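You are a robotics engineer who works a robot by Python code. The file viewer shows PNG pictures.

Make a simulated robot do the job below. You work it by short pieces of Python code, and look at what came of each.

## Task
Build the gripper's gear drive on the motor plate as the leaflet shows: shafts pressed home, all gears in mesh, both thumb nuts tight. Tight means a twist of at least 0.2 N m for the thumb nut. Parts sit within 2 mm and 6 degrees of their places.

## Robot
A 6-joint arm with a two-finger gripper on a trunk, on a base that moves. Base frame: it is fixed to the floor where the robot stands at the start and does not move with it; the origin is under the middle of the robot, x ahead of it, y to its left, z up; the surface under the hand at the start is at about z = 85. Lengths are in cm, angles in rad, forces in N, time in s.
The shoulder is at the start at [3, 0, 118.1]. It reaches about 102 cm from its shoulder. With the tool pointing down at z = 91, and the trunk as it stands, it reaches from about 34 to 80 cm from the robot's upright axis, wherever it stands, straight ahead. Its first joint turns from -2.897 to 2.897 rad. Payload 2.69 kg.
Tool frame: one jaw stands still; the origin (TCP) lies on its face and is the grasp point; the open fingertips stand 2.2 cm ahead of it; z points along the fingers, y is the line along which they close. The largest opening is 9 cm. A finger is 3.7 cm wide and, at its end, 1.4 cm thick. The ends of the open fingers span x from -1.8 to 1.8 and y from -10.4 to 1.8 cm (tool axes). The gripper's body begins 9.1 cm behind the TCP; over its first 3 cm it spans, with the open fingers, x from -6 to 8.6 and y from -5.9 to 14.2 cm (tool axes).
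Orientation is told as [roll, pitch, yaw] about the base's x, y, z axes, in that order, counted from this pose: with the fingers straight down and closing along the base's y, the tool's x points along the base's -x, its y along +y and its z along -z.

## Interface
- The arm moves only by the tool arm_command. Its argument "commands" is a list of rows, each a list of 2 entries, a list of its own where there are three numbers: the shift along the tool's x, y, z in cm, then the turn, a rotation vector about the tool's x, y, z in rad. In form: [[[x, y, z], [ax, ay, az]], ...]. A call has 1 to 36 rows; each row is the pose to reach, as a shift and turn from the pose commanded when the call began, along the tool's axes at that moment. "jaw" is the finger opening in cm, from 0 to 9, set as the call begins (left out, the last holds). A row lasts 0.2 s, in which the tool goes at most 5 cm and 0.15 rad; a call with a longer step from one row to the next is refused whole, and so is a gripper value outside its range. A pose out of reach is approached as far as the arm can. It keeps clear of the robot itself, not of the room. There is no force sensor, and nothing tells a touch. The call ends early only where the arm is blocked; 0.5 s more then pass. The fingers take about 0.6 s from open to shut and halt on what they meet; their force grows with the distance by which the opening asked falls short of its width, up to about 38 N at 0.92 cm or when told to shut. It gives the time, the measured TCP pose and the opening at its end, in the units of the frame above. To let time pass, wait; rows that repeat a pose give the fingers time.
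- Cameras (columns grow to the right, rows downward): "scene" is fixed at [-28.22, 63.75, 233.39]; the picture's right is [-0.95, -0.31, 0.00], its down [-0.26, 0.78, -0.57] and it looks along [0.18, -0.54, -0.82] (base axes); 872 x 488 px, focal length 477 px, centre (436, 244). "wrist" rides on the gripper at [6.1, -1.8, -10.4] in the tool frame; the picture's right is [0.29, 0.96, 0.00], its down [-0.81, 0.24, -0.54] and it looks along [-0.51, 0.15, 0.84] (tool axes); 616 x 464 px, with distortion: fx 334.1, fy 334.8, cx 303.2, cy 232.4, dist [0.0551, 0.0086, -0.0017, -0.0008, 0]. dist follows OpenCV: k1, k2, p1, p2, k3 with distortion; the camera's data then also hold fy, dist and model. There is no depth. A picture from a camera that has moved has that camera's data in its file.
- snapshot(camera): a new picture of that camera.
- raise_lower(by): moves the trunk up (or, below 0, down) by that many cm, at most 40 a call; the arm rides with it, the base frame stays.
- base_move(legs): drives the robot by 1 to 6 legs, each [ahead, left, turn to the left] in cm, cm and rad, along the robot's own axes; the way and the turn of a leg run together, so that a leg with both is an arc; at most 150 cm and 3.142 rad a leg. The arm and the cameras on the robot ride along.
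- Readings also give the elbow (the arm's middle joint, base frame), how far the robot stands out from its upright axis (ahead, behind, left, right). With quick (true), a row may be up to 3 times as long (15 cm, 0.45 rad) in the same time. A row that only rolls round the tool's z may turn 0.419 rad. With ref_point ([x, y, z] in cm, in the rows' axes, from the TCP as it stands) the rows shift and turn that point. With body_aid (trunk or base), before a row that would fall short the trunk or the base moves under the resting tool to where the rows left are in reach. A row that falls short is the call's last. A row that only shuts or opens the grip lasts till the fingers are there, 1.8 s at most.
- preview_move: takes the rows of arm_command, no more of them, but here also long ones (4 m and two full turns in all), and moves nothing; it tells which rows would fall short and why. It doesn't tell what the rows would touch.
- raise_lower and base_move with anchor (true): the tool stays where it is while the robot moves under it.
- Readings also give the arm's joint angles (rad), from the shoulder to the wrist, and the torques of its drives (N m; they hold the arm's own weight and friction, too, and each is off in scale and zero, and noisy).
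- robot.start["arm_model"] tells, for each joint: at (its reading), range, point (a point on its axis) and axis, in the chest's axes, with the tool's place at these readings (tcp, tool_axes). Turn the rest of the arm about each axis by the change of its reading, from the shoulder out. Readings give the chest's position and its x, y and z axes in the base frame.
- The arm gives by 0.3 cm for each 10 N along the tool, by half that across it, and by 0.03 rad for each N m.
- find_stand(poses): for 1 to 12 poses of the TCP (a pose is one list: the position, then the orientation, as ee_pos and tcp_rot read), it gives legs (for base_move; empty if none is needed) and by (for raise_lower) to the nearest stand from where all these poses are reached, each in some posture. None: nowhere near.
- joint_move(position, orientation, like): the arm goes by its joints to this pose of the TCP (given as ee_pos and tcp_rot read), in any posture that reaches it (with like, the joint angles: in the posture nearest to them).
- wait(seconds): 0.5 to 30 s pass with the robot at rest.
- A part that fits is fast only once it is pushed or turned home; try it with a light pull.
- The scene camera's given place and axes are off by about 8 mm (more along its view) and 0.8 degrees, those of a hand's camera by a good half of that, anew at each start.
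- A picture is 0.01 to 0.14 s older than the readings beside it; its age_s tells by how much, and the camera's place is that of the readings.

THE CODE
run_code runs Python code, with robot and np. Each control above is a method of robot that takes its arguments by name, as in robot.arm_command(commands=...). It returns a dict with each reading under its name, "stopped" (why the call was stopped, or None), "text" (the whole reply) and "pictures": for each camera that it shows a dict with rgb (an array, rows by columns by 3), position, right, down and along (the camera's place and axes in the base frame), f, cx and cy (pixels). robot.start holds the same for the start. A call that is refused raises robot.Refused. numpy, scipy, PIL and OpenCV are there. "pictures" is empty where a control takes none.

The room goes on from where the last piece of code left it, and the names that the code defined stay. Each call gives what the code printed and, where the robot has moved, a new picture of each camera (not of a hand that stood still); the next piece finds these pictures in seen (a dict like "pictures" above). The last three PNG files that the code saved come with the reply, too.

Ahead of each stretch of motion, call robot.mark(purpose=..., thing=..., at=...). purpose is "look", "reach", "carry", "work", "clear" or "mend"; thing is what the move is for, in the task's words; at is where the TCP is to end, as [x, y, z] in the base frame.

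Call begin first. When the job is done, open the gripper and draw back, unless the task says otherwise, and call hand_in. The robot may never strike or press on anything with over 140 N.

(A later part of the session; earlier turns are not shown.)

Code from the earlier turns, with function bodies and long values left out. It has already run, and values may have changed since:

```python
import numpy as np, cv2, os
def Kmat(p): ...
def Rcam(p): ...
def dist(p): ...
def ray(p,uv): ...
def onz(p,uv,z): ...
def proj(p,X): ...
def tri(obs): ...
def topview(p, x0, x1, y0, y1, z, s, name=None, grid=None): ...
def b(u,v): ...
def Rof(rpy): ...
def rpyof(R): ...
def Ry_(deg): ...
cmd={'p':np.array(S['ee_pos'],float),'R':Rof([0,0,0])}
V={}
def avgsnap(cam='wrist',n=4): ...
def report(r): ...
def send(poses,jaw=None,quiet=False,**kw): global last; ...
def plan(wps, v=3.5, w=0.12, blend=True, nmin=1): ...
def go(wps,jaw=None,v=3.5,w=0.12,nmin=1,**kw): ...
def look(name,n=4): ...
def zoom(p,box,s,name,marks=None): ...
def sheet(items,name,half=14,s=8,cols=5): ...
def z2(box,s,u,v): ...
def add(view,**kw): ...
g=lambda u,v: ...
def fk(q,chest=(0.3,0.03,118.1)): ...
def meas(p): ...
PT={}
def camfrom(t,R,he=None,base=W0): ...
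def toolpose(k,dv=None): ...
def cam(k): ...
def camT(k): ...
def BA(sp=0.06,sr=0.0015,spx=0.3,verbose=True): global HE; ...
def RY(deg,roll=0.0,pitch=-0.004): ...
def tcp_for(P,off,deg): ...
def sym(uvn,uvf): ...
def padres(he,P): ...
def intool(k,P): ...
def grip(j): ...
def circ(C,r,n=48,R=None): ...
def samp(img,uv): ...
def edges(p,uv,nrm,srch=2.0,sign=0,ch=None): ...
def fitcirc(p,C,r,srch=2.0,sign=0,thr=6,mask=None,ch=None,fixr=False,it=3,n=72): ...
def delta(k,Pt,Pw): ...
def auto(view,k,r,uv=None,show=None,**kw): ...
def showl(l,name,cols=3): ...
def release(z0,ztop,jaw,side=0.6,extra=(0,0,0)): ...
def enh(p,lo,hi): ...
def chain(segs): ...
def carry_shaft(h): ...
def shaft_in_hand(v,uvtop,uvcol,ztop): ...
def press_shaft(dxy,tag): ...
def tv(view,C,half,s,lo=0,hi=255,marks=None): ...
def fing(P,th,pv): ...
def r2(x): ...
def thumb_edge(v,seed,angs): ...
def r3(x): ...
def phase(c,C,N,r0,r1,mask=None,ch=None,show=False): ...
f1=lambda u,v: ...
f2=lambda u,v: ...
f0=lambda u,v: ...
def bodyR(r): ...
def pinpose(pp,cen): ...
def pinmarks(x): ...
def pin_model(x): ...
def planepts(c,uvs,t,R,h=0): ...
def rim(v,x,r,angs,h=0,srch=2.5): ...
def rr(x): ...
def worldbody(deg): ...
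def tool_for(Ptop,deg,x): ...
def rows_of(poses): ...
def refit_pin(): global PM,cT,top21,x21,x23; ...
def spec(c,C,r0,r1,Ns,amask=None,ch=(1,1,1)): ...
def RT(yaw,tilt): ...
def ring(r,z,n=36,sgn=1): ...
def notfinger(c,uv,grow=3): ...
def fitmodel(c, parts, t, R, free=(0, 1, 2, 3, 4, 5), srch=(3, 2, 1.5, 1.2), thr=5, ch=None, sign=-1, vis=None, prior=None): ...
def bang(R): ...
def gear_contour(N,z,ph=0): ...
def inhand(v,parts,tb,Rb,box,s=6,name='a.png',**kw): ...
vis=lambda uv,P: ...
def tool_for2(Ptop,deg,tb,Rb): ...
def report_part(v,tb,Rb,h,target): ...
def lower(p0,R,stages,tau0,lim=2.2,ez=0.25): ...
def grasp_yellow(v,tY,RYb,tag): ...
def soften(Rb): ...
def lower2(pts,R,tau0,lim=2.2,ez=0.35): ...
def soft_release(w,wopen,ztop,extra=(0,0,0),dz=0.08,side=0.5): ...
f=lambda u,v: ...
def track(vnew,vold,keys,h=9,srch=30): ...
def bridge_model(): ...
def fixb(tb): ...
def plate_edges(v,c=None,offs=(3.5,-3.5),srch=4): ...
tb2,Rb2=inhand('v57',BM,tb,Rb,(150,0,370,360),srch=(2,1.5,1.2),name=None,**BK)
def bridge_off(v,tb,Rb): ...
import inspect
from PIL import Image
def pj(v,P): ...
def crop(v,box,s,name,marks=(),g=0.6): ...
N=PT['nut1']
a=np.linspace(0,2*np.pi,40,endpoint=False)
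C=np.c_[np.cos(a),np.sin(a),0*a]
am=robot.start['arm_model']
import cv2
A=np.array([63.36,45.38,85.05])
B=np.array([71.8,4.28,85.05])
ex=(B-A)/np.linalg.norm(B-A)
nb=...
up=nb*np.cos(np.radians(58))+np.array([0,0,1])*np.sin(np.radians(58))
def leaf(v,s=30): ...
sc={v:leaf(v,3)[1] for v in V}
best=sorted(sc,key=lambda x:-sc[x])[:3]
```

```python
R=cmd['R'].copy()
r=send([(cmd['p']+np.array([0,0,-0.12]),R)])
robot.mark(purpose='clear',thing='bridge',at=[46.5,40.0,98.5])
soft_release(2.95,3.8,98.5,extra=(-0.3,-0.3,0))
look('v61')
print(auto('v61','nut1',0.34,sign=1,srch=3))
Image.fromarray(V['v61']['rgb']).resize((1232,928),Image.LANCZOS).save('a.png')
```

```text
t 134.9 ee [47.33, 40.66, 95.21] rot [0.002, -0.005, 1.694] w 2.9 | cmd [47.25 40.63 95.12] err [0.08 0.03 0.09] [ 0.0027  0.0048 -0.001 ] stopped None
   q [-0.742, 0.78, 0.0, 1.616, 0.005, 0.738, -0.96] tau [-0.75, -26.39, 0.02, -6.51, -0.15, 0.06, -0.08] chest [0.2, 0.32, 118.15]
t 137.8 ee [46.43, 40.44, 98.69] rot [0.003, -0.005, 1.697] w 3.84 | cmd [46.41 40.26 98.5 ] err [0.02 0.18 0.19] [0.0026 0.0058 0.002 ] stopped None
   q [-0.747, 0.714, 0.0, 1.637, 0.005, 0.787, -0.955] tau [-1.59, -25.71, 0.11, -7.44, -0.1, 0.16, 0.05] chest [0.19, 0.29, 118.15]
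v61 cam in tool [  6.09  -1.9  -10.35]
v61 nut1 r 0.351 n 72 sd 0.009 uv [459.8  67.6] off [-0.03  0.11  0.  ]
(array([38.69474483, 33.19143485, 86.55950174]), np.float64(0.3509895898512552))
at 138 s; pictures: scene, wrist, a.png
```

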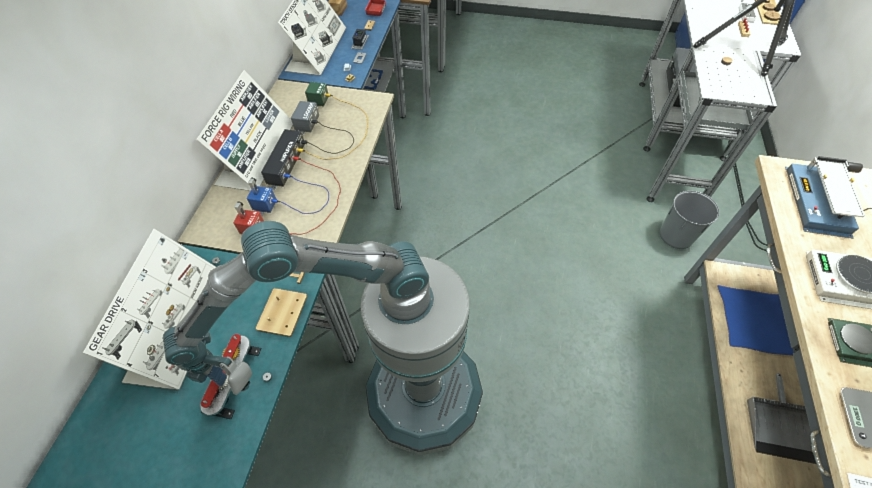

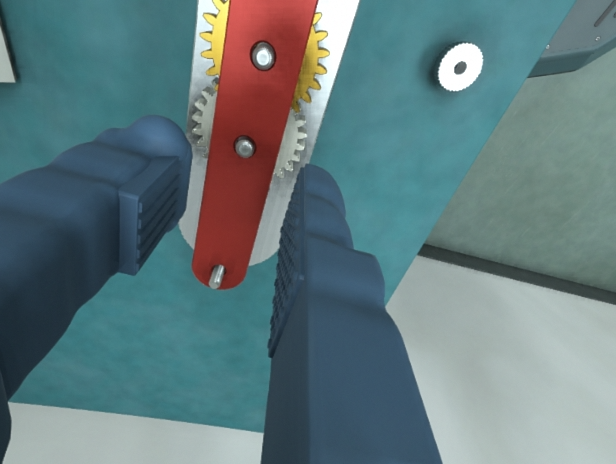

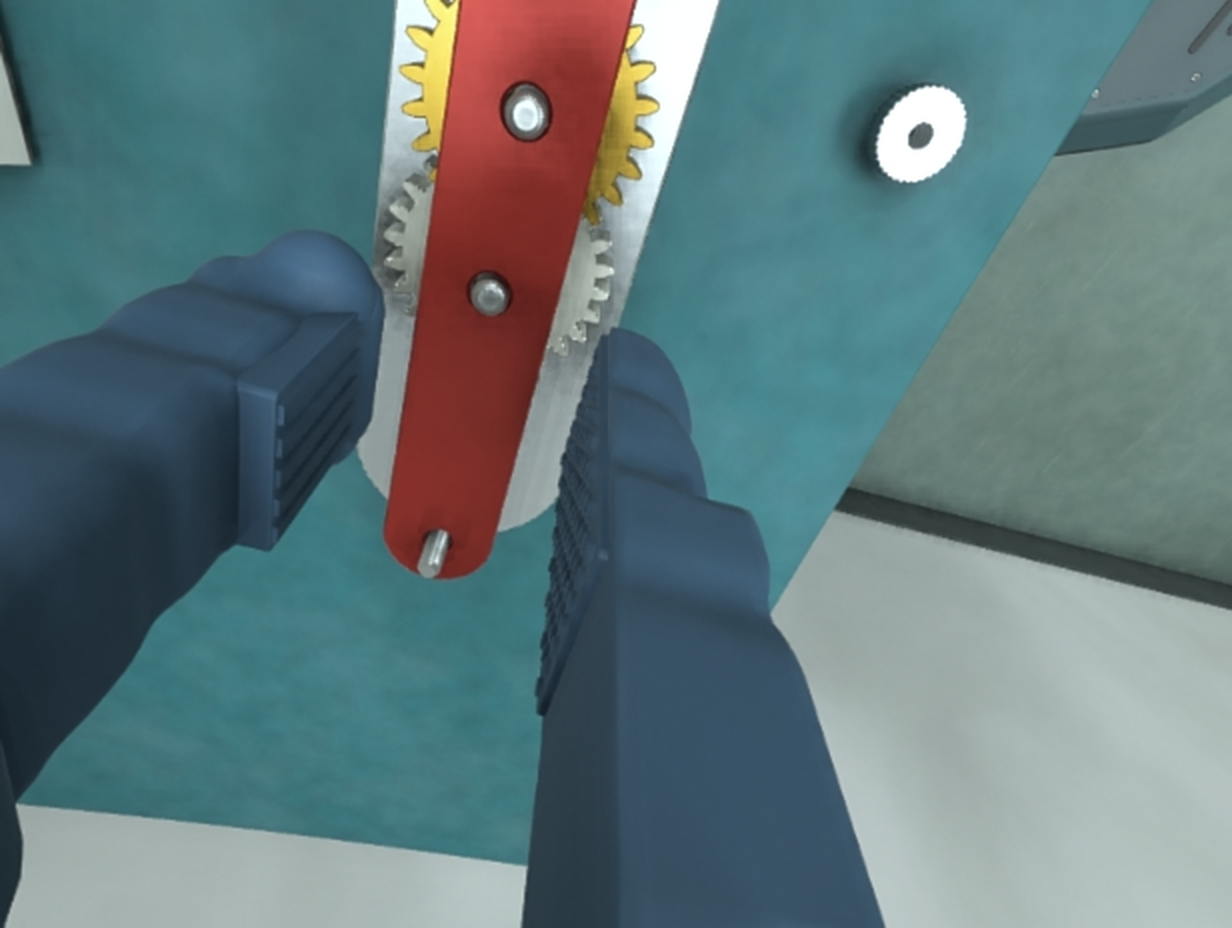

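```python
def ydir(yaw): return np.array([np.cos(np.radians(yaw+90)),np.sin(np.radians(yaw+90)),0])
def nut_tcp(N,yaw,tilt,gap,ztop=0.78,r=1.28):
    R=RT(yaw,tilt)
    return np.asarray(N)+r*ydir(yaw)-R@np.array([0,0.04-gap,ztop]),R
print(np.round(RT(140,3),3))
N1=PT['nut1'].copy()
pg,Rg=nut_tcp(N1,140,3,0.25)
print(pg)
wps=[(np.array([41.0,35.2,98.5]),RT(126,1.5)),(np.array([pg[0]+0.4,pg[1]+0.4,95.0]),RT(138,3)),(pg+[0,0,2.6],Rg)]
robot.mark(purpose='reach',thing='thumb nut',at=[float(x) for x in pg])
go(wps,jaw=3.8,v=2.5,w=0.12)
look('v62')
print(auto('v62','nut1',0.34,sign=1,srch=4))
Image.fromarray(V['v62']['rgb']).resize((1232,928),Image.LANCZOS).save('a.png')
```

```text
[[ 0.766 -0.642 -0.034]
 [-0.643 -0.765 -0.04 ]
 [ 0.     0.052 -0.999]]
[37.79814555 31.97354291 87.34942333]
t 140.2 ee [37.87, 32.03, 90.1] rot [0.057, -0.003, 2.445] w 3.84 | cmd [37.8  31.97 89.95] err [0.07 0.06 0.15] [-0.0016  0.0053  0.0015] stopped None
   q [-0.749, 0.703, 0.0, 2.012, -0.014, 0.478, -1.684] tau [-0.76, -22.74, 0.07, -4.7, -0.16, 0.15, 0.0] chest [0.17, 0.28, 118.15]
v62 cam in tool [  6.    -1.95 -10.36]
v62 nut1 r 0.362 n 71 sd 0.015 uv [256.9 172.9] off [ 0.05 -0.01  0.  ]
(array([38.7810525 , 33.07148985, 86.55950174]), np.float64(0.3620533433640136))
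at 140 s; pictures: scene, wrist, a.png
```

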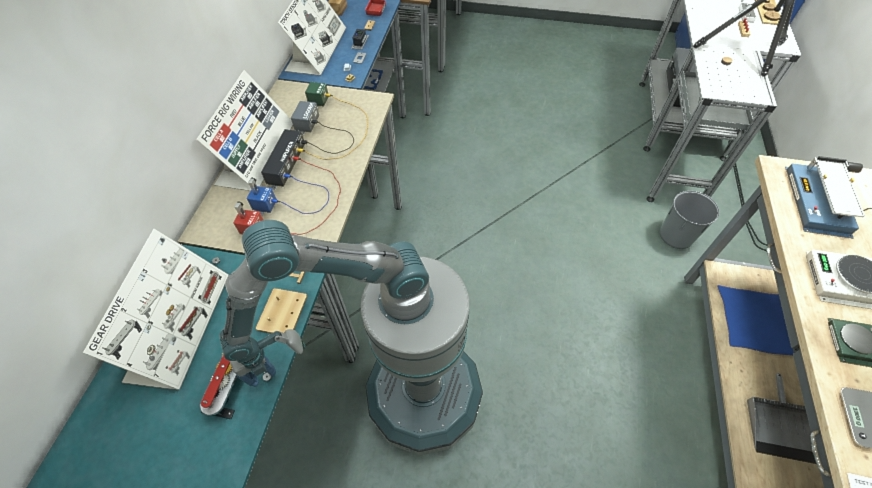

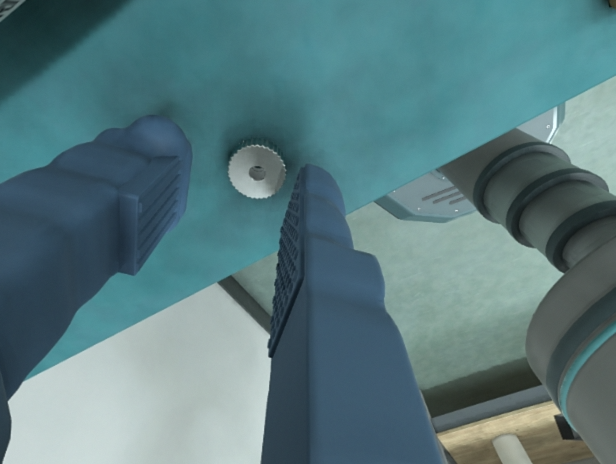

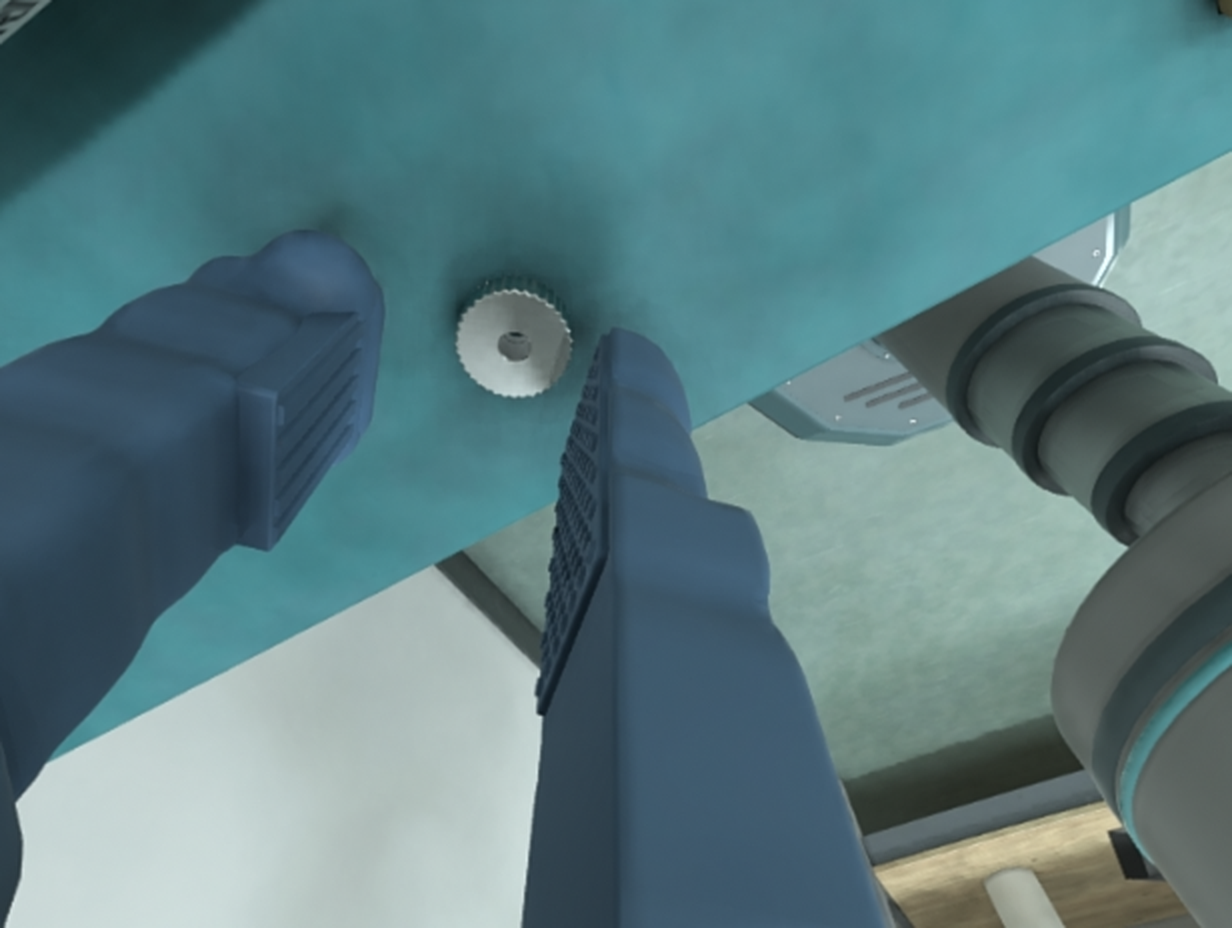

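```python
BA(verbose=False)
N=PT['nut1'];print(N,intool('v62',N),toolpose('v62')[0])
crop('v62',(217,125,297,205),12,'a.png',marks=pj('v62',np.r_[N+1.3*C,N+1.3*C-[0,0,1.0],N+1.3*C-[0,0,1.5]]),g=0.6)
crop('v62',(217,125,297,205),12,'b.png',g=0.5)
print(fitcirc(cam('v62'),N,1.27,srch=3,sign=-1))
```

```text
cost 149.8 HE [ 0.2105  0.5481 -0.099  -0.0032 -0.0073 -0.0027] sd [0.0224 0.0275 0.1729 0.0008 0.0007 0.0009]
[38.73178288 33.08747568 86.53464616] [ 0.07574012 -1.50415374  3.4731423 ] [37.84220547 32.12905517 90.0872529 ]
(array([38.75158135, 33.07813041, 86.53464616]), np.float64(1.2646338557902739), array([[242.85218229, 146.91839033],
       [240.76394871, 148.35188206],
       [238.46142057, 149.35471943],
       [236.79776389, 151.21798055],
       [235.20653418, 153.0226369 ],
       [233.3032337 , 154.51538033],
       [231.55676601, 156.21388844],
       [230.498288  , 158.36931485],
       [229.40155628, 160.48194361],
       [228.8488273 , 162.78914307],
       [228.53766828, 165.11173493],
       [228.36303723, 167.41925127],
       [228.40425457, 169.71968548],
       [227.54725893, 172.11102917],
       [228.23531479, 174.41082049],
       [228.9011612 , 176.68037181],
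       [229.68094826, 178.91445451],
       [230.7007858 , 181.05771424],
       [231.80400332, 183.17045454],
       [232.95343268, 185.29462063],
       [234.62226325, 187.05186485],
       [236.21628283, 188.87096275],
       [237.96614856, 190.55905165],
       [240.01787961, 191.87753024],
       [241.99707836, 193.28784482],
       [244.128296  , 194.46163393],
       [246.19415946, 195.8304484 ],
       [248.55674921, 196.5076957 ],
       [250.87766766, 197.28142898],
       [253.32076195, 197.44927154],
       [255.69468342, 197.91736891],
       [258.1027874 , 197.72930341],
       [260.49788969, 197.99152296],
       [262.8160264 , 197.38311993],
       [265.25224883, 197.52971474],
       [267.37723786, 196.38560715],
       [269.68182123, 195.90781531],
       [271.52059097, 194.39785568],
       [273.75143126, 193.70223051],
       [275.40656807, 192.09539149],
       [278.56938105, 188.94791586],
       [280.13084541, 187.36692238],
       [280.88577741, 185.22070573],
       [282.22155286, 183.47947517],
       [282.75346135, 181.3356637 ],
       [283.80101058, 179.39514558],
       [284.6350211 , 177.31482744],
       [285.34313028, 175.12775874],
       [284.79720706, 172.82601925],
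       [285.77112058, 170.46918388],
       [284.88953643, 168.20726224],
       [284.78806232, 165.78518231],
       [283.71293505, 163.59549919],
       [282.96538955, 161.25720559],
       [281.50656615, 159.2384858 ],
       [280.38178553, 156.98369523],
       [278.51656275, 155.23726776],
       [277.07783417, 153.07525067],
       [274.96019818, 151.5549433 ],
       [272.91803085, 149.93337637],
       [270.5602923 , 148.76449486],
       [268.34871696, 147.30680299],
       [265.84381802, 146.42666941],
       [263.38206795, 145.39348129],
       [260.6775175 , 145.32784845],
       [258.1417024 , 144.38850092],
       [255.48249985, 144.36156885],
       [252.84029103, 144.34451233],
       [250.2562409 , 144.81904459],
       [247.71492291, 145.32966959],
       [245.31534484, 146.2458474 ]]), np.float64(0.014015227467576125))
at 140 s; pictures: a.png, b.png
```

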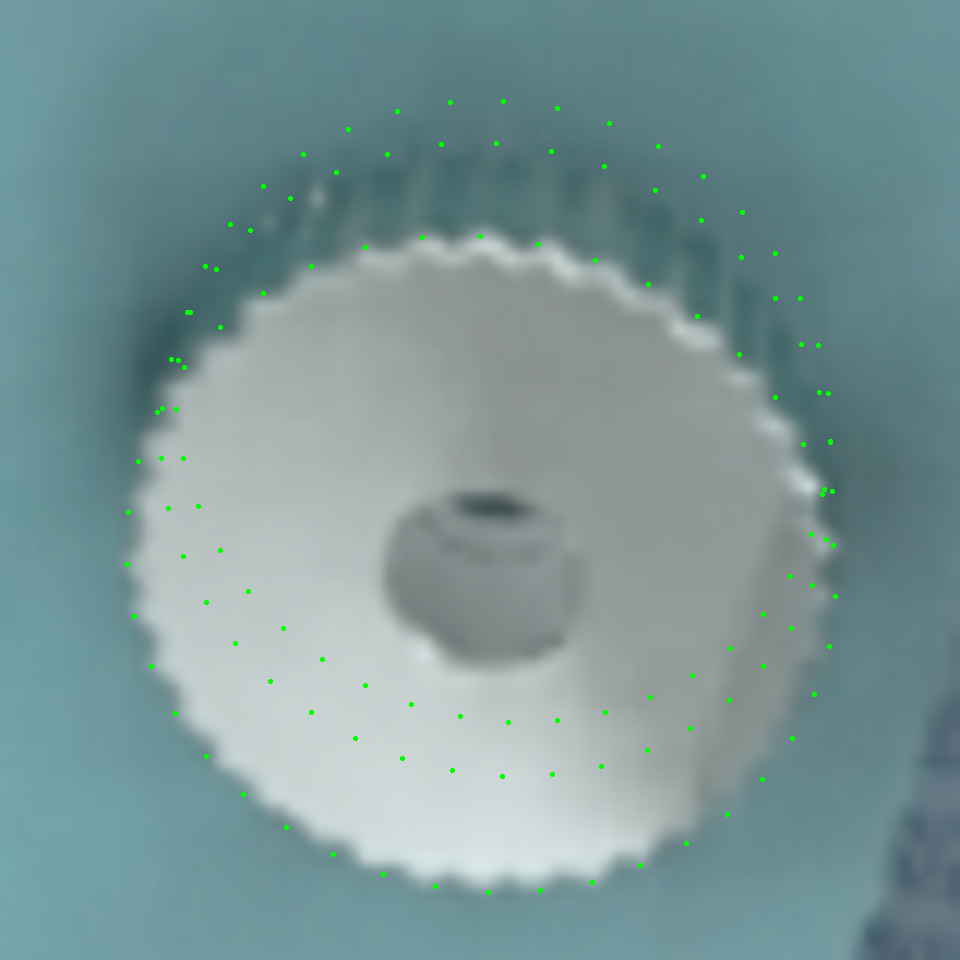

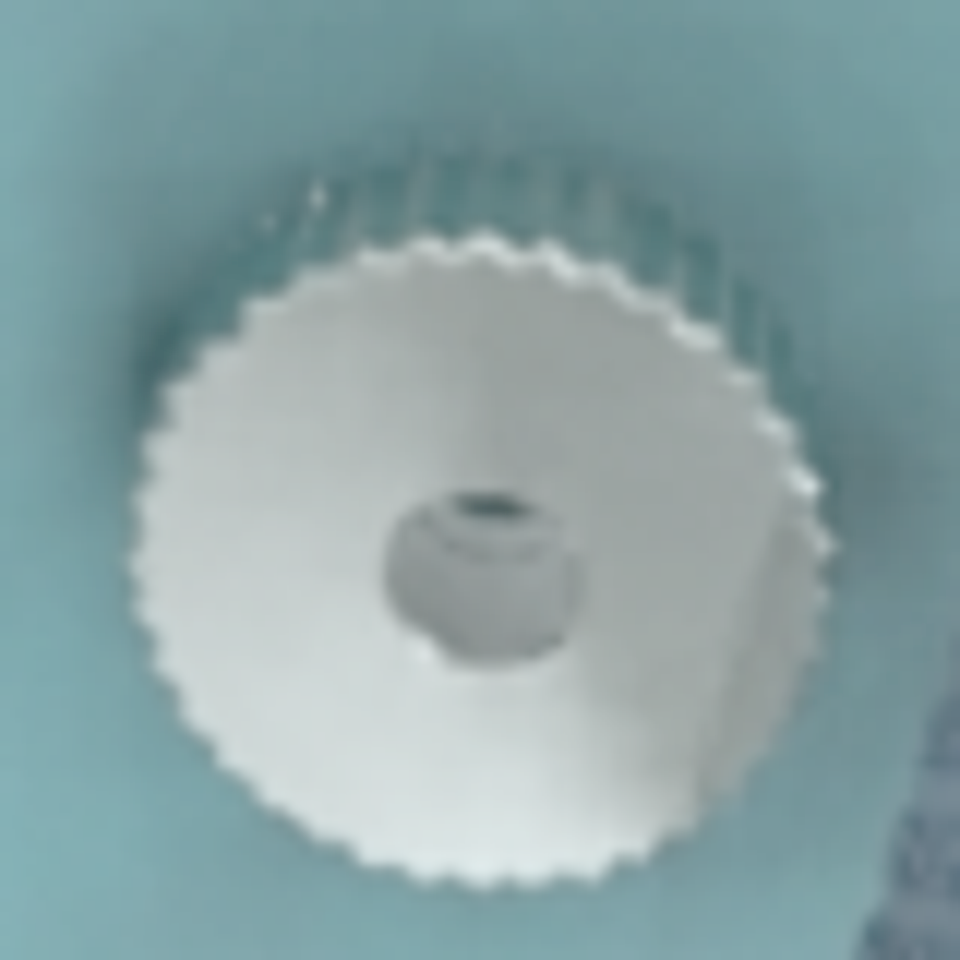

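```python
pg2=pg+Rg@np.array([0.04,0,0]); pg2[2]=87.33
go([(pg2,Rg)],v=0.9,nmin=4)
look('v63')
Cc,rr,_,sd=fitcirc(cam('v63'),PT['nut1'],1.265,srch=3,sign=-1); print(Cc,rr,sd)
print(intool('v63',Cc))
crop('v63',(200,150,330,260),8,'a.png',marks=pj('v63',np.r_[Cc+1.3*C]),g=0.6)
```

```text
t 141.4 ee [37.83, 32.04, 87.42] rot [0.057, -0.003, 2.445] w 3.84 | cmd [37.83 31.95 87.33] err [0.   0.09 0.09] [-0.0016  0.0053  0.0015] stopped None
   q [-0.747, 0.763, 0.0, 2.005, -0.016, 0.428, -1.682] tau [-1.46, -23.99, 0.15, -4.12, -0.16, 0.1, 0.06] chest [0.18, 0.29, 118.15]
v63 cam in tool [  6.08  -1.75 -10.4 ]
[38.72791932 33.08338949 86.53464616] 1.2692273825503808 0.015698212388026676
[ 0.02418326 -1.4491735   0.80499556]
at 141 s; pictures: scene, wrist, a.png
```

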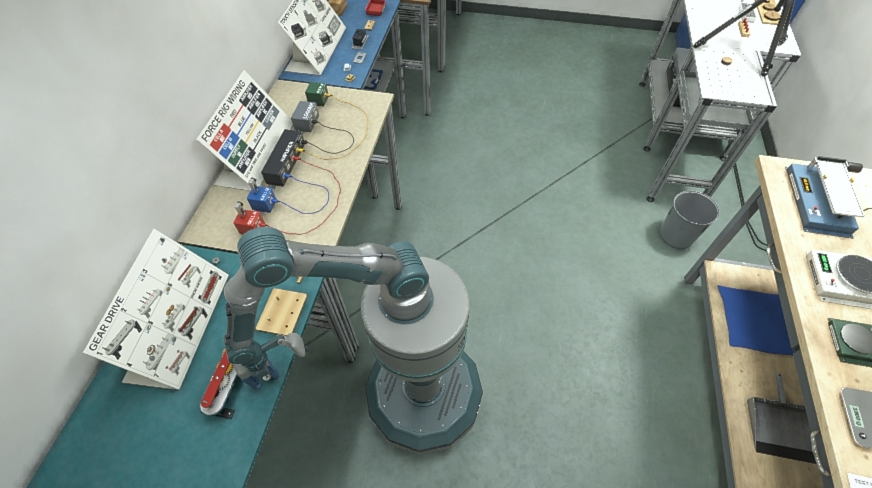

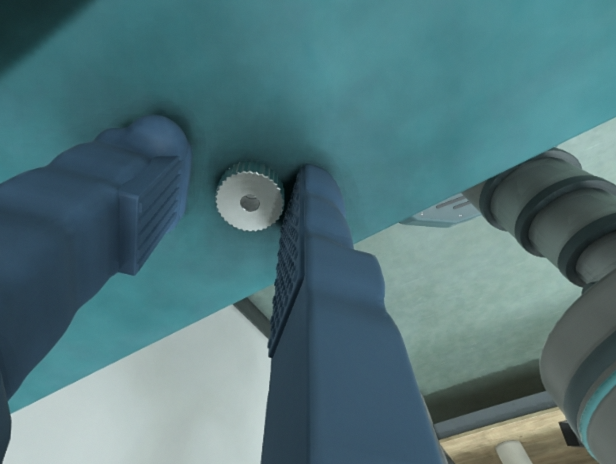

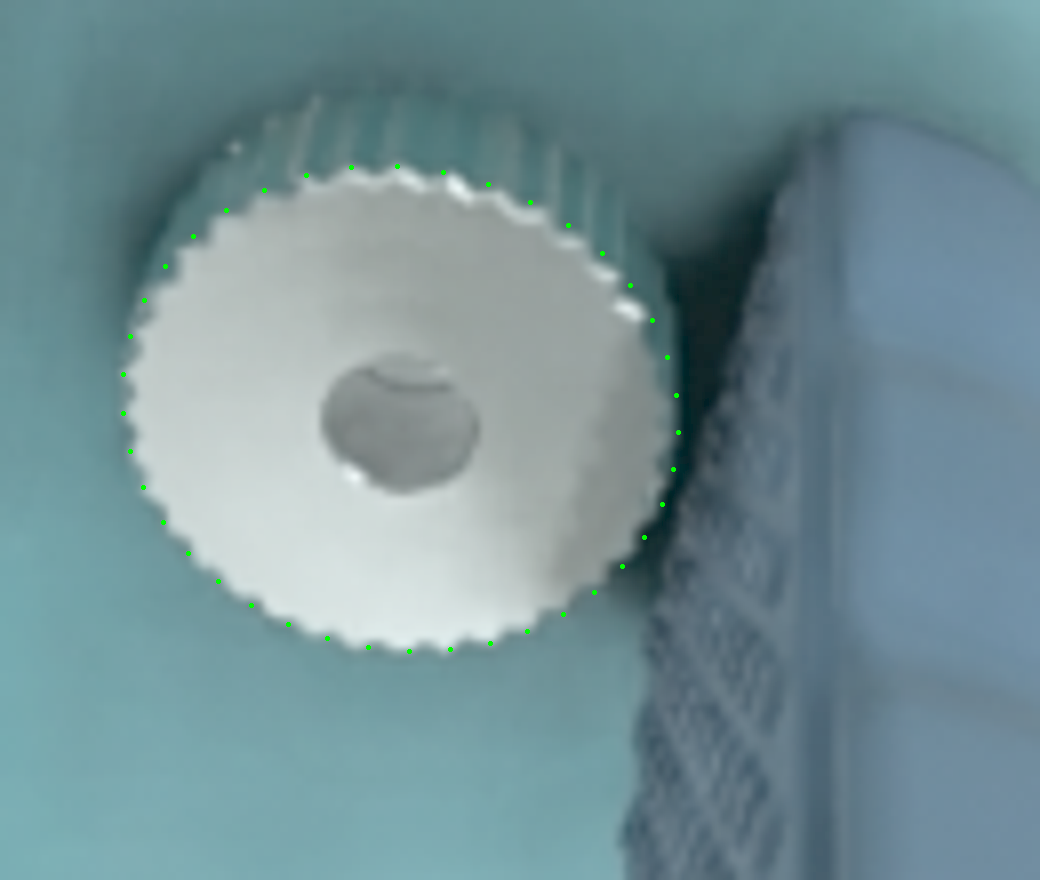

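```python
pg3=cmd['p']+Rg@np.array([0,-0.05,0])+np.array([0,0,-0.05])
send([(pg3,Rg)]*5,jaw=0)
look('v64')
crop('v64',(180,130,330,260),7,'a.png',g=0.6)
Cc,rr,_,sd=fitcirc(cam('v64'),PT['nut1']+0.08*ydir(140),1.265,srch=3,sign=-1); print(Cc,rr,sd, intool('v64',Cc))
```

```text
t 143.0 ee [37.85, 32.02, 87.39] rot [0.059, -0.003, 2.445] w 2.42 | cmd [37.86 31.99 87.28] err [-0.01  0.03  0.11] [-0.0032  0.0066  0.0015] stopped None
   q [-0.747, 0.763, 0.0, 2.004, -0.016, 0.428, -1.682] tau [-1.17, -23.49, 0.13, -3.93, -0.08, 0.2, 0.02] chest [0.18, 0.28, 118.15]
v64 cam in tool [  6.09  -1.73 -10.41]
[38.56229159 32.91248068 86.53464616] 1.2709297358841567 0.01883767514996171 [-0.02527021 -1.21923796  0.78815677]
at 143 s; pictures: scene, wrist, a.png
```

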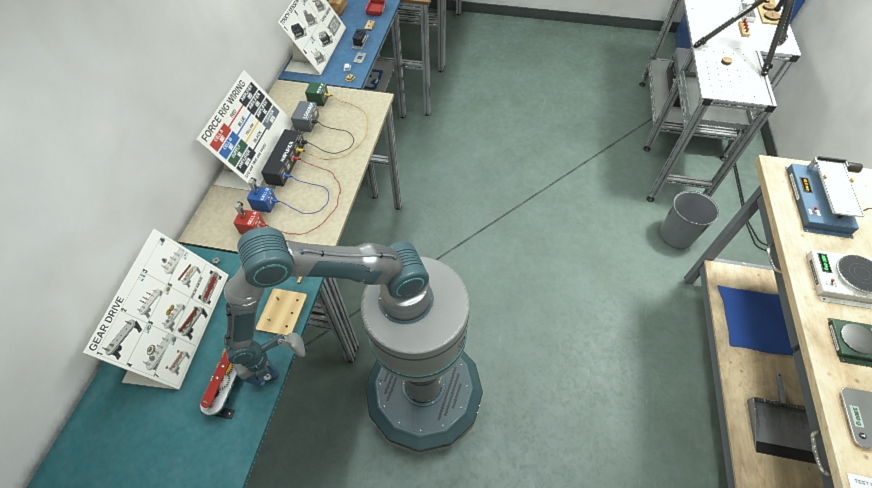

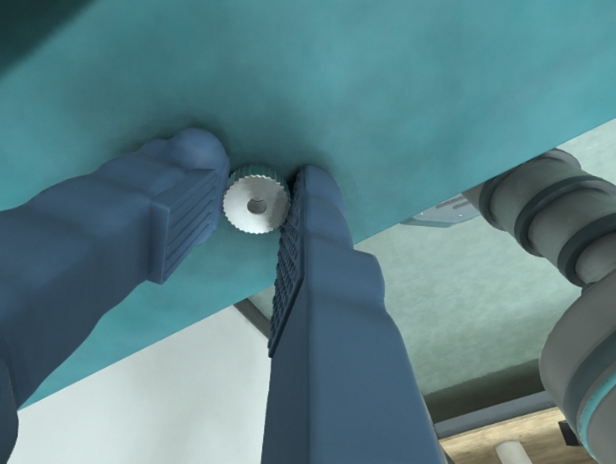

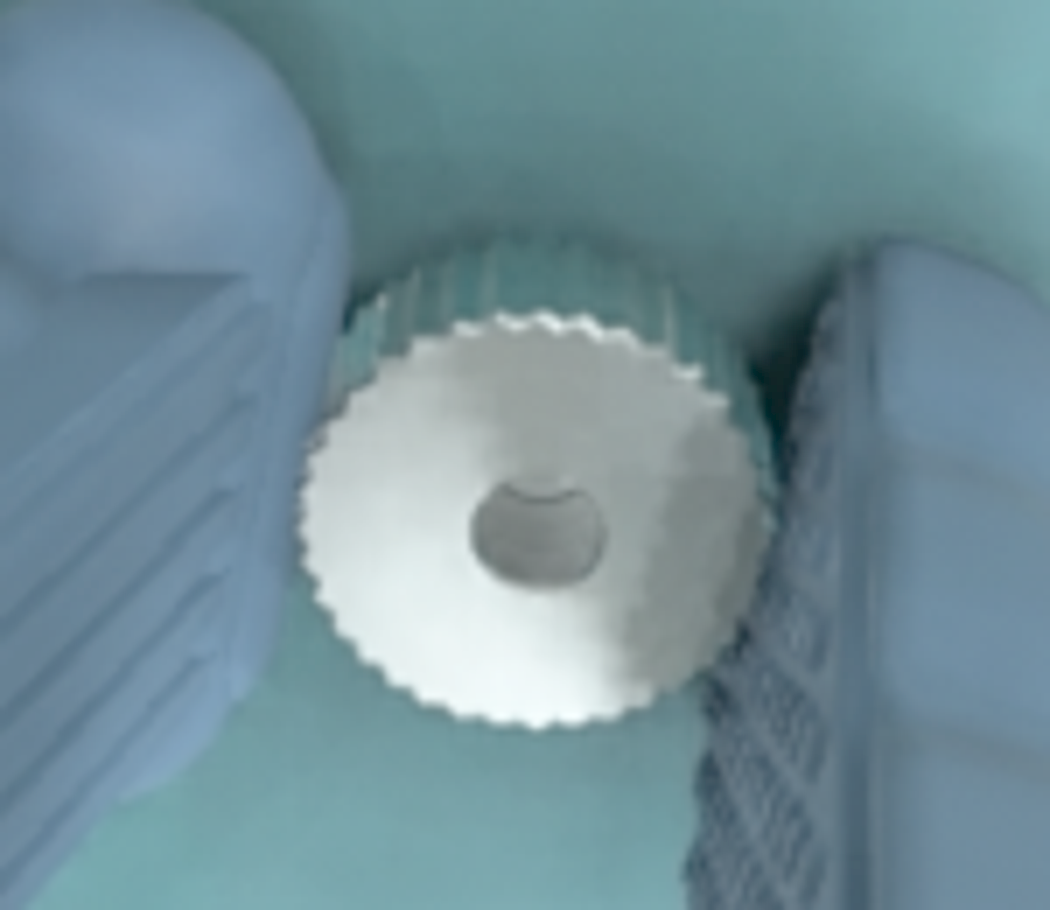

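```python
TB=(PT['tB']+np.array([PT['pB'][0],PT['pB'][1],PT['tB'][2]]))/2
TA=(PT['tA']+np.array([PT['pA'][0],PT['pA'][1],PT['tA'][2]]))/2
print(TB,TA)
tn=np.array([-0.02,-1.22,0.75])
Y0=204
Rh=RY(Y0,0,0)
ph=TB+np.array([0,0,4.6])-Rh@tn
print(ph)
p=cmd['p'].copy()
wps=[(p+[0,0,2.0],RT(141,3)),(p+[0.3,0.8,8.5],RT(158,2)),(np.array([42.0,38.5,100.8]),RT(183,1)),(ph,Rh)]
robot.mark(purpose='carry',thing='thumb nut',at=[float(ph[0]),float(ph[1]),97.6])
go(wps,v=2.5,w=0.12)
look('v65')
Image.fromarray(V['v65']['rgb']).resize((1232,928),Image.LANCZOS).save('a.png')
crop('v65',(180,130,330,260),7,'b.png',g=0.6,marks=pj('v65',TB))
```

```text
[47.9559224  47.11221769 95.73606014] [50.54780274 27.09034075 95.73100548]
[ 48.47041201  46.00582697 101.08606014]
t 146.1 ee [48.47, 46.02, 101.11] rot [0.004, -0.003, -2.721] w 2.42 | cmd [ 48.47  46.01 101.09] err [-0.    0.01  0.02] [-0.0049  0.0011  0.0017] stopped None
   q [-0.792, 0.791, 0.0, 1.4, -0.003, 0.951, -2.768] tau [-0.73, -29.13, 0.0, -8.35, -0.06, 0.08, -0.02] chest [0.22, 0.35, 118.15]
v65 cam in tool [  6.16  -1.76 -10.43]
at 146 s; pictures: scene, wrist, a.png, b.png
```

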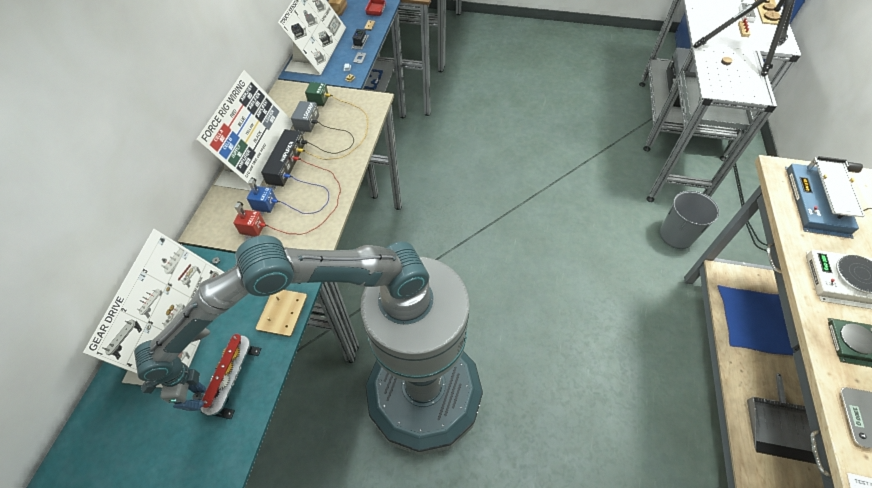

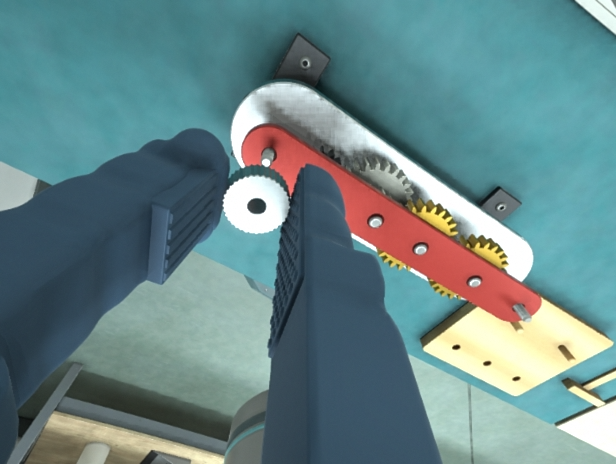

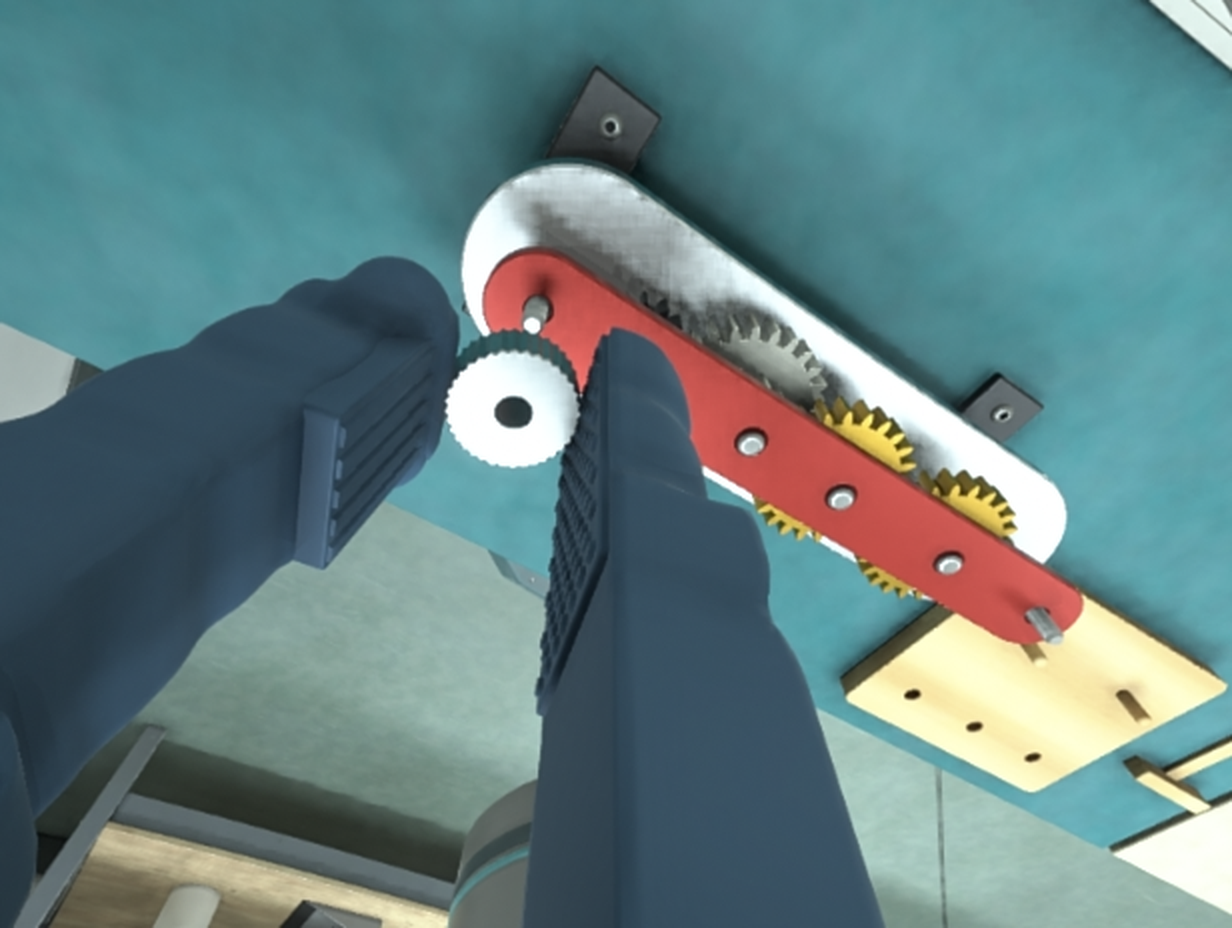

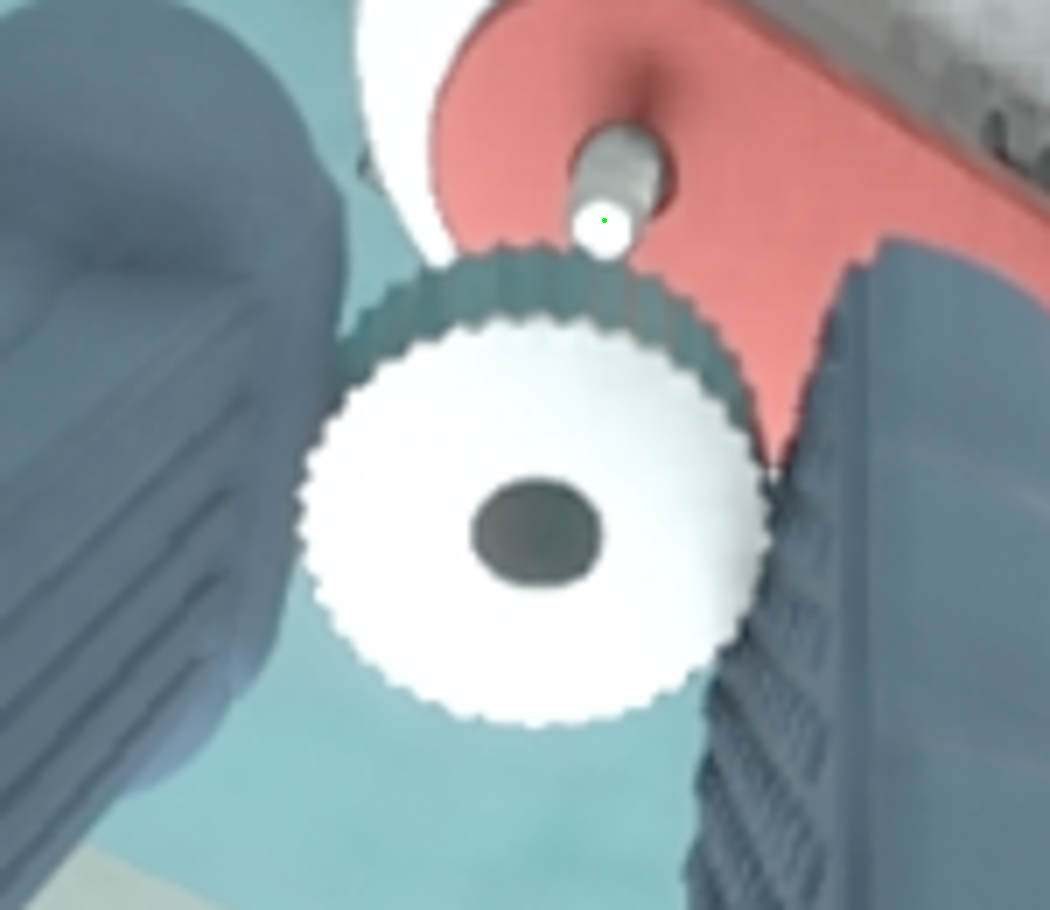

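```python
from scipy.optimize import least_squares
from scipy.ndimage import map_coordinates, gaussian_filter
from scipy.spatial.transform import Rotation as Rot
def gray(v):
    im=V[v].get('img'); 
    im=np.asarray(im if im is not None else V[v]['rgb'],float)
    return im[...,0] if im.ndim==3 else im
def circ3(c,ax,r,a):
    ax=ax/np.linalg.norm(ax); e1=np.array([1.,0,0]); e1=e1-ax*(e1@ax); e1/=np.linalg.norm(e1); e2=np.cross(ax,e1)
    return c+r*(np.cos(a)[:,None]*e1+np.sin(a)[:,None]*e2)
def pT(v,P): return np.asarray(proj(camT(v),P)).reshape(-1,2)
def edgepts(v,c,ax,r,sign,srch=3,n=180,amask=None):
    g=gray(v); a=np.linspace(0,2*np.pi,n,endpoint=False)
    if amask is not None: a=a[amask(np.degrees(a))]
    uv=pT(v,circ3(c,ax,r,a)); uv2=pT(v,circ3(c,ax,r*1.05,a)); nn=uv2-uv; nn/=np.linalg.norm(nn,axis=1)[:,None]
    t=np.arange(-srch,srch+1e-6,0.1); out=[];aa=[]
    for i in range(len(a)):
        P=uv[i]+t[:,None]*nn[i]; s=map_coordinates(g,[P[:,1],P[:,0]],order=3,mode='nearest') if False else map_coordinates(g,[P[:,1],P[:,0]],order=1)
        d=sign*np.gradient(gaussian_filter(s,4)); k=np.argmax(d)
        if 2<k<len(t)-3 and d[k]>0.8:
            w=np.clip(d-0.5*d[k],0,None); w[np.abs(t-t[k])>1.3]=0
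            out.append(uv[i]+(w@t/w.sum())*nn[i]); aa.append(a[i])
    return np.array(out),np.array(aa)
def undist_ray(v,uv):
    c=camT(v); K=np.array([[c['f'],0,c['cx']],[0,c['fy'],c['cy']],[0,0,1]])
    xy=cv2.undistortPoints(np.asarray(uv,float).reshape(-1,1,2),K,np.array(c['dist'],float)).reshape(-1,2)
    return np.array(c['position']),xy[:,:1]*np.array(c['right'])+xy[:,1:]*np.array(c['down'])+np.array(c['along'])
def nutfit(v,c0,ax0=(0,0,1),r=1.268,rb=0.355,fixax=False,fixz=None,bore=True,amask=None,show=None,srch=3):
    c=np.array(c0,float); ax=np.array(ax0,float); ax=ax/ax[2]
    for it in range(3):
        E,_=edgepts(v,c,ax,r,-1,srch=srch if it==0 else 2,amask=amask); o,D=undist_ray(v,E)
        if bore:
            Eb,_=edgepts(v,c,ax,rb,+1,srch=srch if it==0 else 2,n=48)
        if bore and len(Eb)>20: _,Db=undist_ray(v,Eb)
        else: Db=None
        def res(x):
            cc=x[:3]; a=np.array([x[3],x[4],1.]); a=a/np.linalg.norm(a)
            P=o+D*(((cc-o)@a)/(D@a))[:,None]; rs=[(np.linalg.norm(P-cc,axis=1)-r)/0.02]
            if Db is not None:
                Pb=o+Db*(((cc-o)@a)/(Db@a))[:,None]; rs.append((np.linalg.norm(Pb-cc,axis=1)-x[5])/0.02)
            rs.append([(x[5]-rb)/0.05])
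            if fixax: rs.append([(x[3]-ax0[0]/ax0[2])/1e-4,(x[4]-ax0[1]/ax0[2])/1e-4])
            if fixz is not None: rs.append([(x[2]-fixz)/1e-3])
            return np.concatenate(rs)
        s=least_squares(res,np.r_[c,ax[:2],rb],loss='soft_l1'); c=s.x[:3]; ax=np.array([s.x[3],s.x[4],1.])
    sd=np.sqrt(np.diag(np.linalg.inv(s.jac.T@s.jac)))*np.std(s.fun)
    print(v,'nut c',np.round(c,3),'tilt deg',np.round(np.degrees(ax[:2]),2),'rb %.3f'%s.x[5],'n',len(E),'sd',np.round(sd[:3],3),np.round(np.degrees(sd[3:5]),2))
    if show:
        a=np.linspace(0,2*np.pi,48,endpoint=False); u=ax/np.linalg.norm(ax); m=pT(v,c)[0]
        crop(v,(int(m[0]-55),int(m[1]-60),int(m[0]+55),int(m[1]+45)),9,show,marks=pT(v,np.r_[circ3(c,ax,1.3,a),circ3(c+0.9*u,ax,1.3,a)]))
    return c,ax/np.linalg.norm(ax)
nutfit('v63',[0.02,-1.45,0.8],(0,-0.055,1))
nutfit('v64',[-0.02,-1.22,0.79],(0,-0.055,1))
tn,an=nutfit('v65',[-0.02,-1.22,0.79],(0,0,1),show='a.png')
print(auto('v65','tB',0.2,sign=-1,srch=3))
ims=[]
for k,P in (('tA',PT['tA']),('t1',PT['t1']),('u2',PT['u2']),('u3',np.r_[PT['h3'][:2],94.85])):
    print(k,pj('v65',P))
crop('v65',(360,195,545,335),6,'b.png',marks=pj('v65',np.array([PT['tA'],PT['t1'],PT['u2'],np.r_[PT['h3'][:2],94.85]])),g=0.9)
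```

```text
v63 nut c [-0.01  -1.454  0.862] tilt deg [-0.89 -3.63] rb 0.367 n 180 sd [0.015 0.003 0.028] [0.41 0.42]
v64 nut c [-0.13  -1.178  0.978] tilt deg [-2.59 -6.74] rb 0.372 n 180 sd [0.017 0.003 0.03 ] [0.45 0.46]
v65 nut c [-0.152 -1.186  0.985] tilt deg [-1.2  -6.31] rb 0.359 n 180 sd [0.01  0.002 0.018] [0.27 0.27]
v65 tB r 0.204 n 72 sd 0.007 uv [265.7 162.3] off [-0.06 -0.03  0.  ]
(array([47.89688255, 47.08092855, 95.73606014]), np.float64(0.2038073015113795))
tA [[528.34976524 319.47859895]]
t1 [[475.26136791 282.03546143]]
u2 [[421.57128526 249.75700713]]
u3 [[375.60127008 221.52223542]]
at 146 s; pictures: a.png, b.png
```

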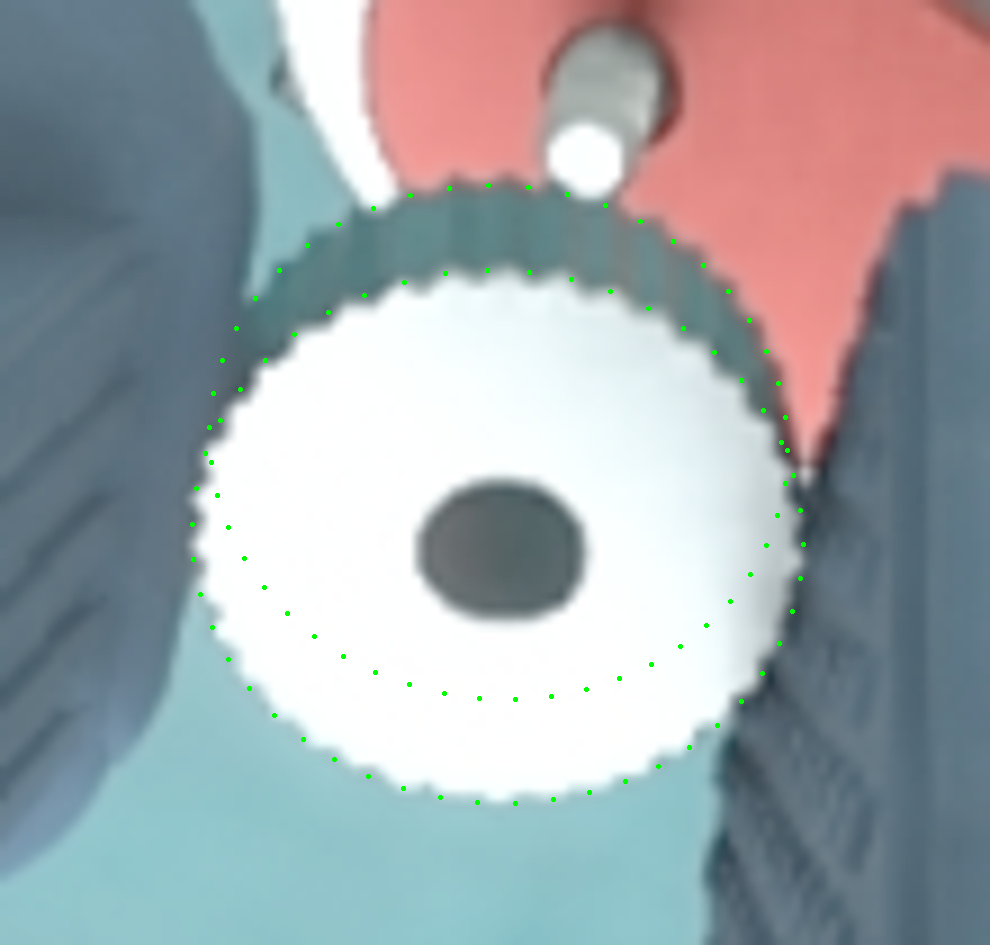

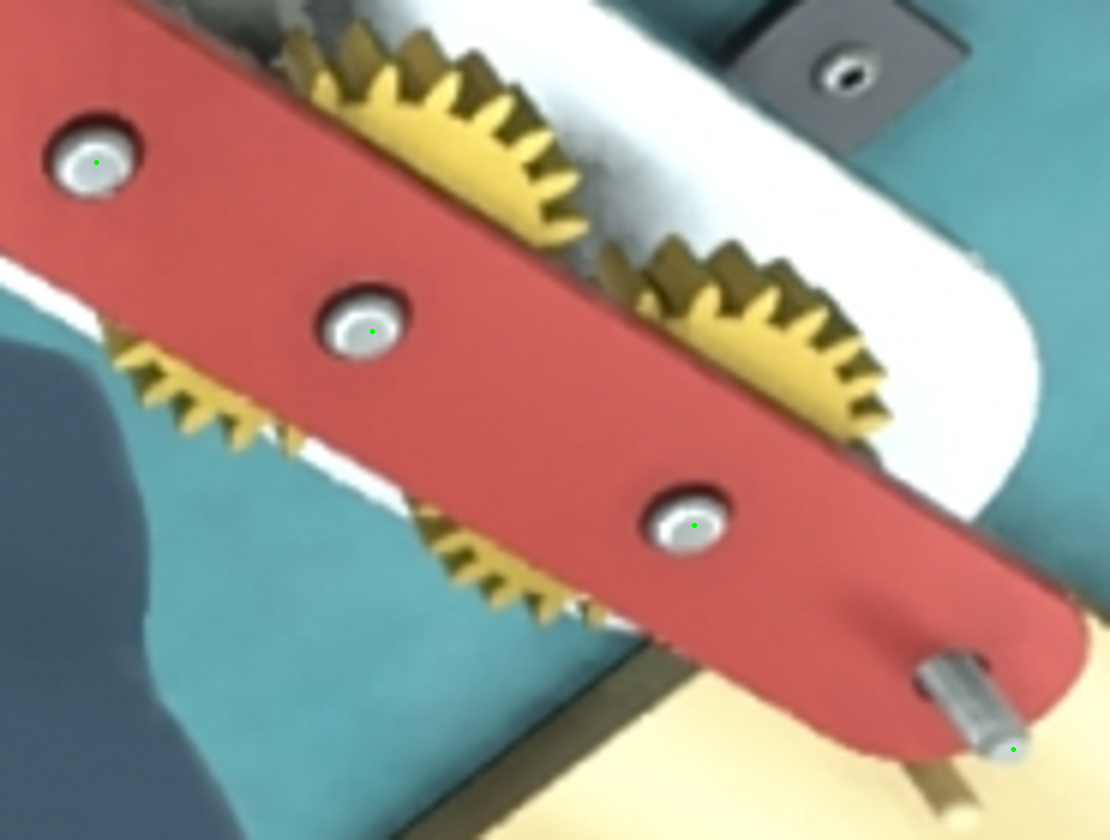

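```python
am=lambda a:~(((a>55)&(a<125))|((a>235)&(a<305)))
nutfit('v63',[0.02,-1.45,0.8],(0,-0.055,1),amask=am)
nutfit('v64',[-0.02,-1.22,0.79],(0,-0.055,1),amask=am)
nutfit('v65',[-0.02,-1.22,0.79],(0,-0.1,1),amask=am)
nutfit('v64',[-0.02,-1.22,0.79],(0,-0.1,1),fixz=0.79,r=1.25)
tn,an=nutfit('v65',[-0.02,-1.22,0.79],(0,-0.1,1),fixz=0.80,r=1.25,show='a.png')
add('v65',tA=(360+1008/6-0.5,195+748/6-0.5),scrA2=(360+849/6-0.5,195+74/6-0.5))
print(pj('v65',PT['scrA2']))
BA(verbose=False)
print(PT['tB'],PT['pB'],PT['tA'],PT['pA'],toolpose('v65')[0],cmd['p'])
print(intool('v65',PT['tB']))
```

```text
v63 nut c [ 0.004 -1.458  0.838] tilt deg [-0.65 -3.4 ] rb 0.366 n 110 sd [0.036 0.003 0.068] [0.8  0.47]
v64 nut c [-0.11  -1.181  0.944] tilt deg [-2.19 -6.38] rb 0.372 n 110 sd [0.036 0.003 0.066] [0.81 0.48]
v65 nut c [-0.131 -1.185  0.948] tilt deg [-0.78 -6.12] rb 0.359 n 110 sd [0.022 0.002 0.041] [0.49 0.31]
v64 nut c [-0.025 -1.179  0.79 ] tilt deg [-2.3  -6.84] rb 0.367 n 180 sd [0.003 0.002 0.001] [0.26 0.43]
v65 nut c [-0.048 -1.187  0.8  ] tilt deg [-0.93 -6.36] rb 0.354 n 180 sd [0.002 0.001 0.001] [0.17 0.26]
[[502.25438903 206.43926291]]
cost 151.7 HE [ 0.2108  0.549  -0.1486 -0.0036 -0.0071 -0.0028] sd [0.022  0.0251 0.1581 0.0008 0.0007 0.0008]
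[47.94674922 47.10289267 95.78695722] [47.9471379  47.10013839 93.98140396] [50.54028456 27.09977808 95.77686651] [50.54449868 27.07848067 93.97883704] [ 48.54673728  46.04429289 101.15007498] [ 48.47041201  46.00582697 101.08606014]
[-0.10006562 -1.23675299  5.35761889]
at 146 s; pictures: a.png
```

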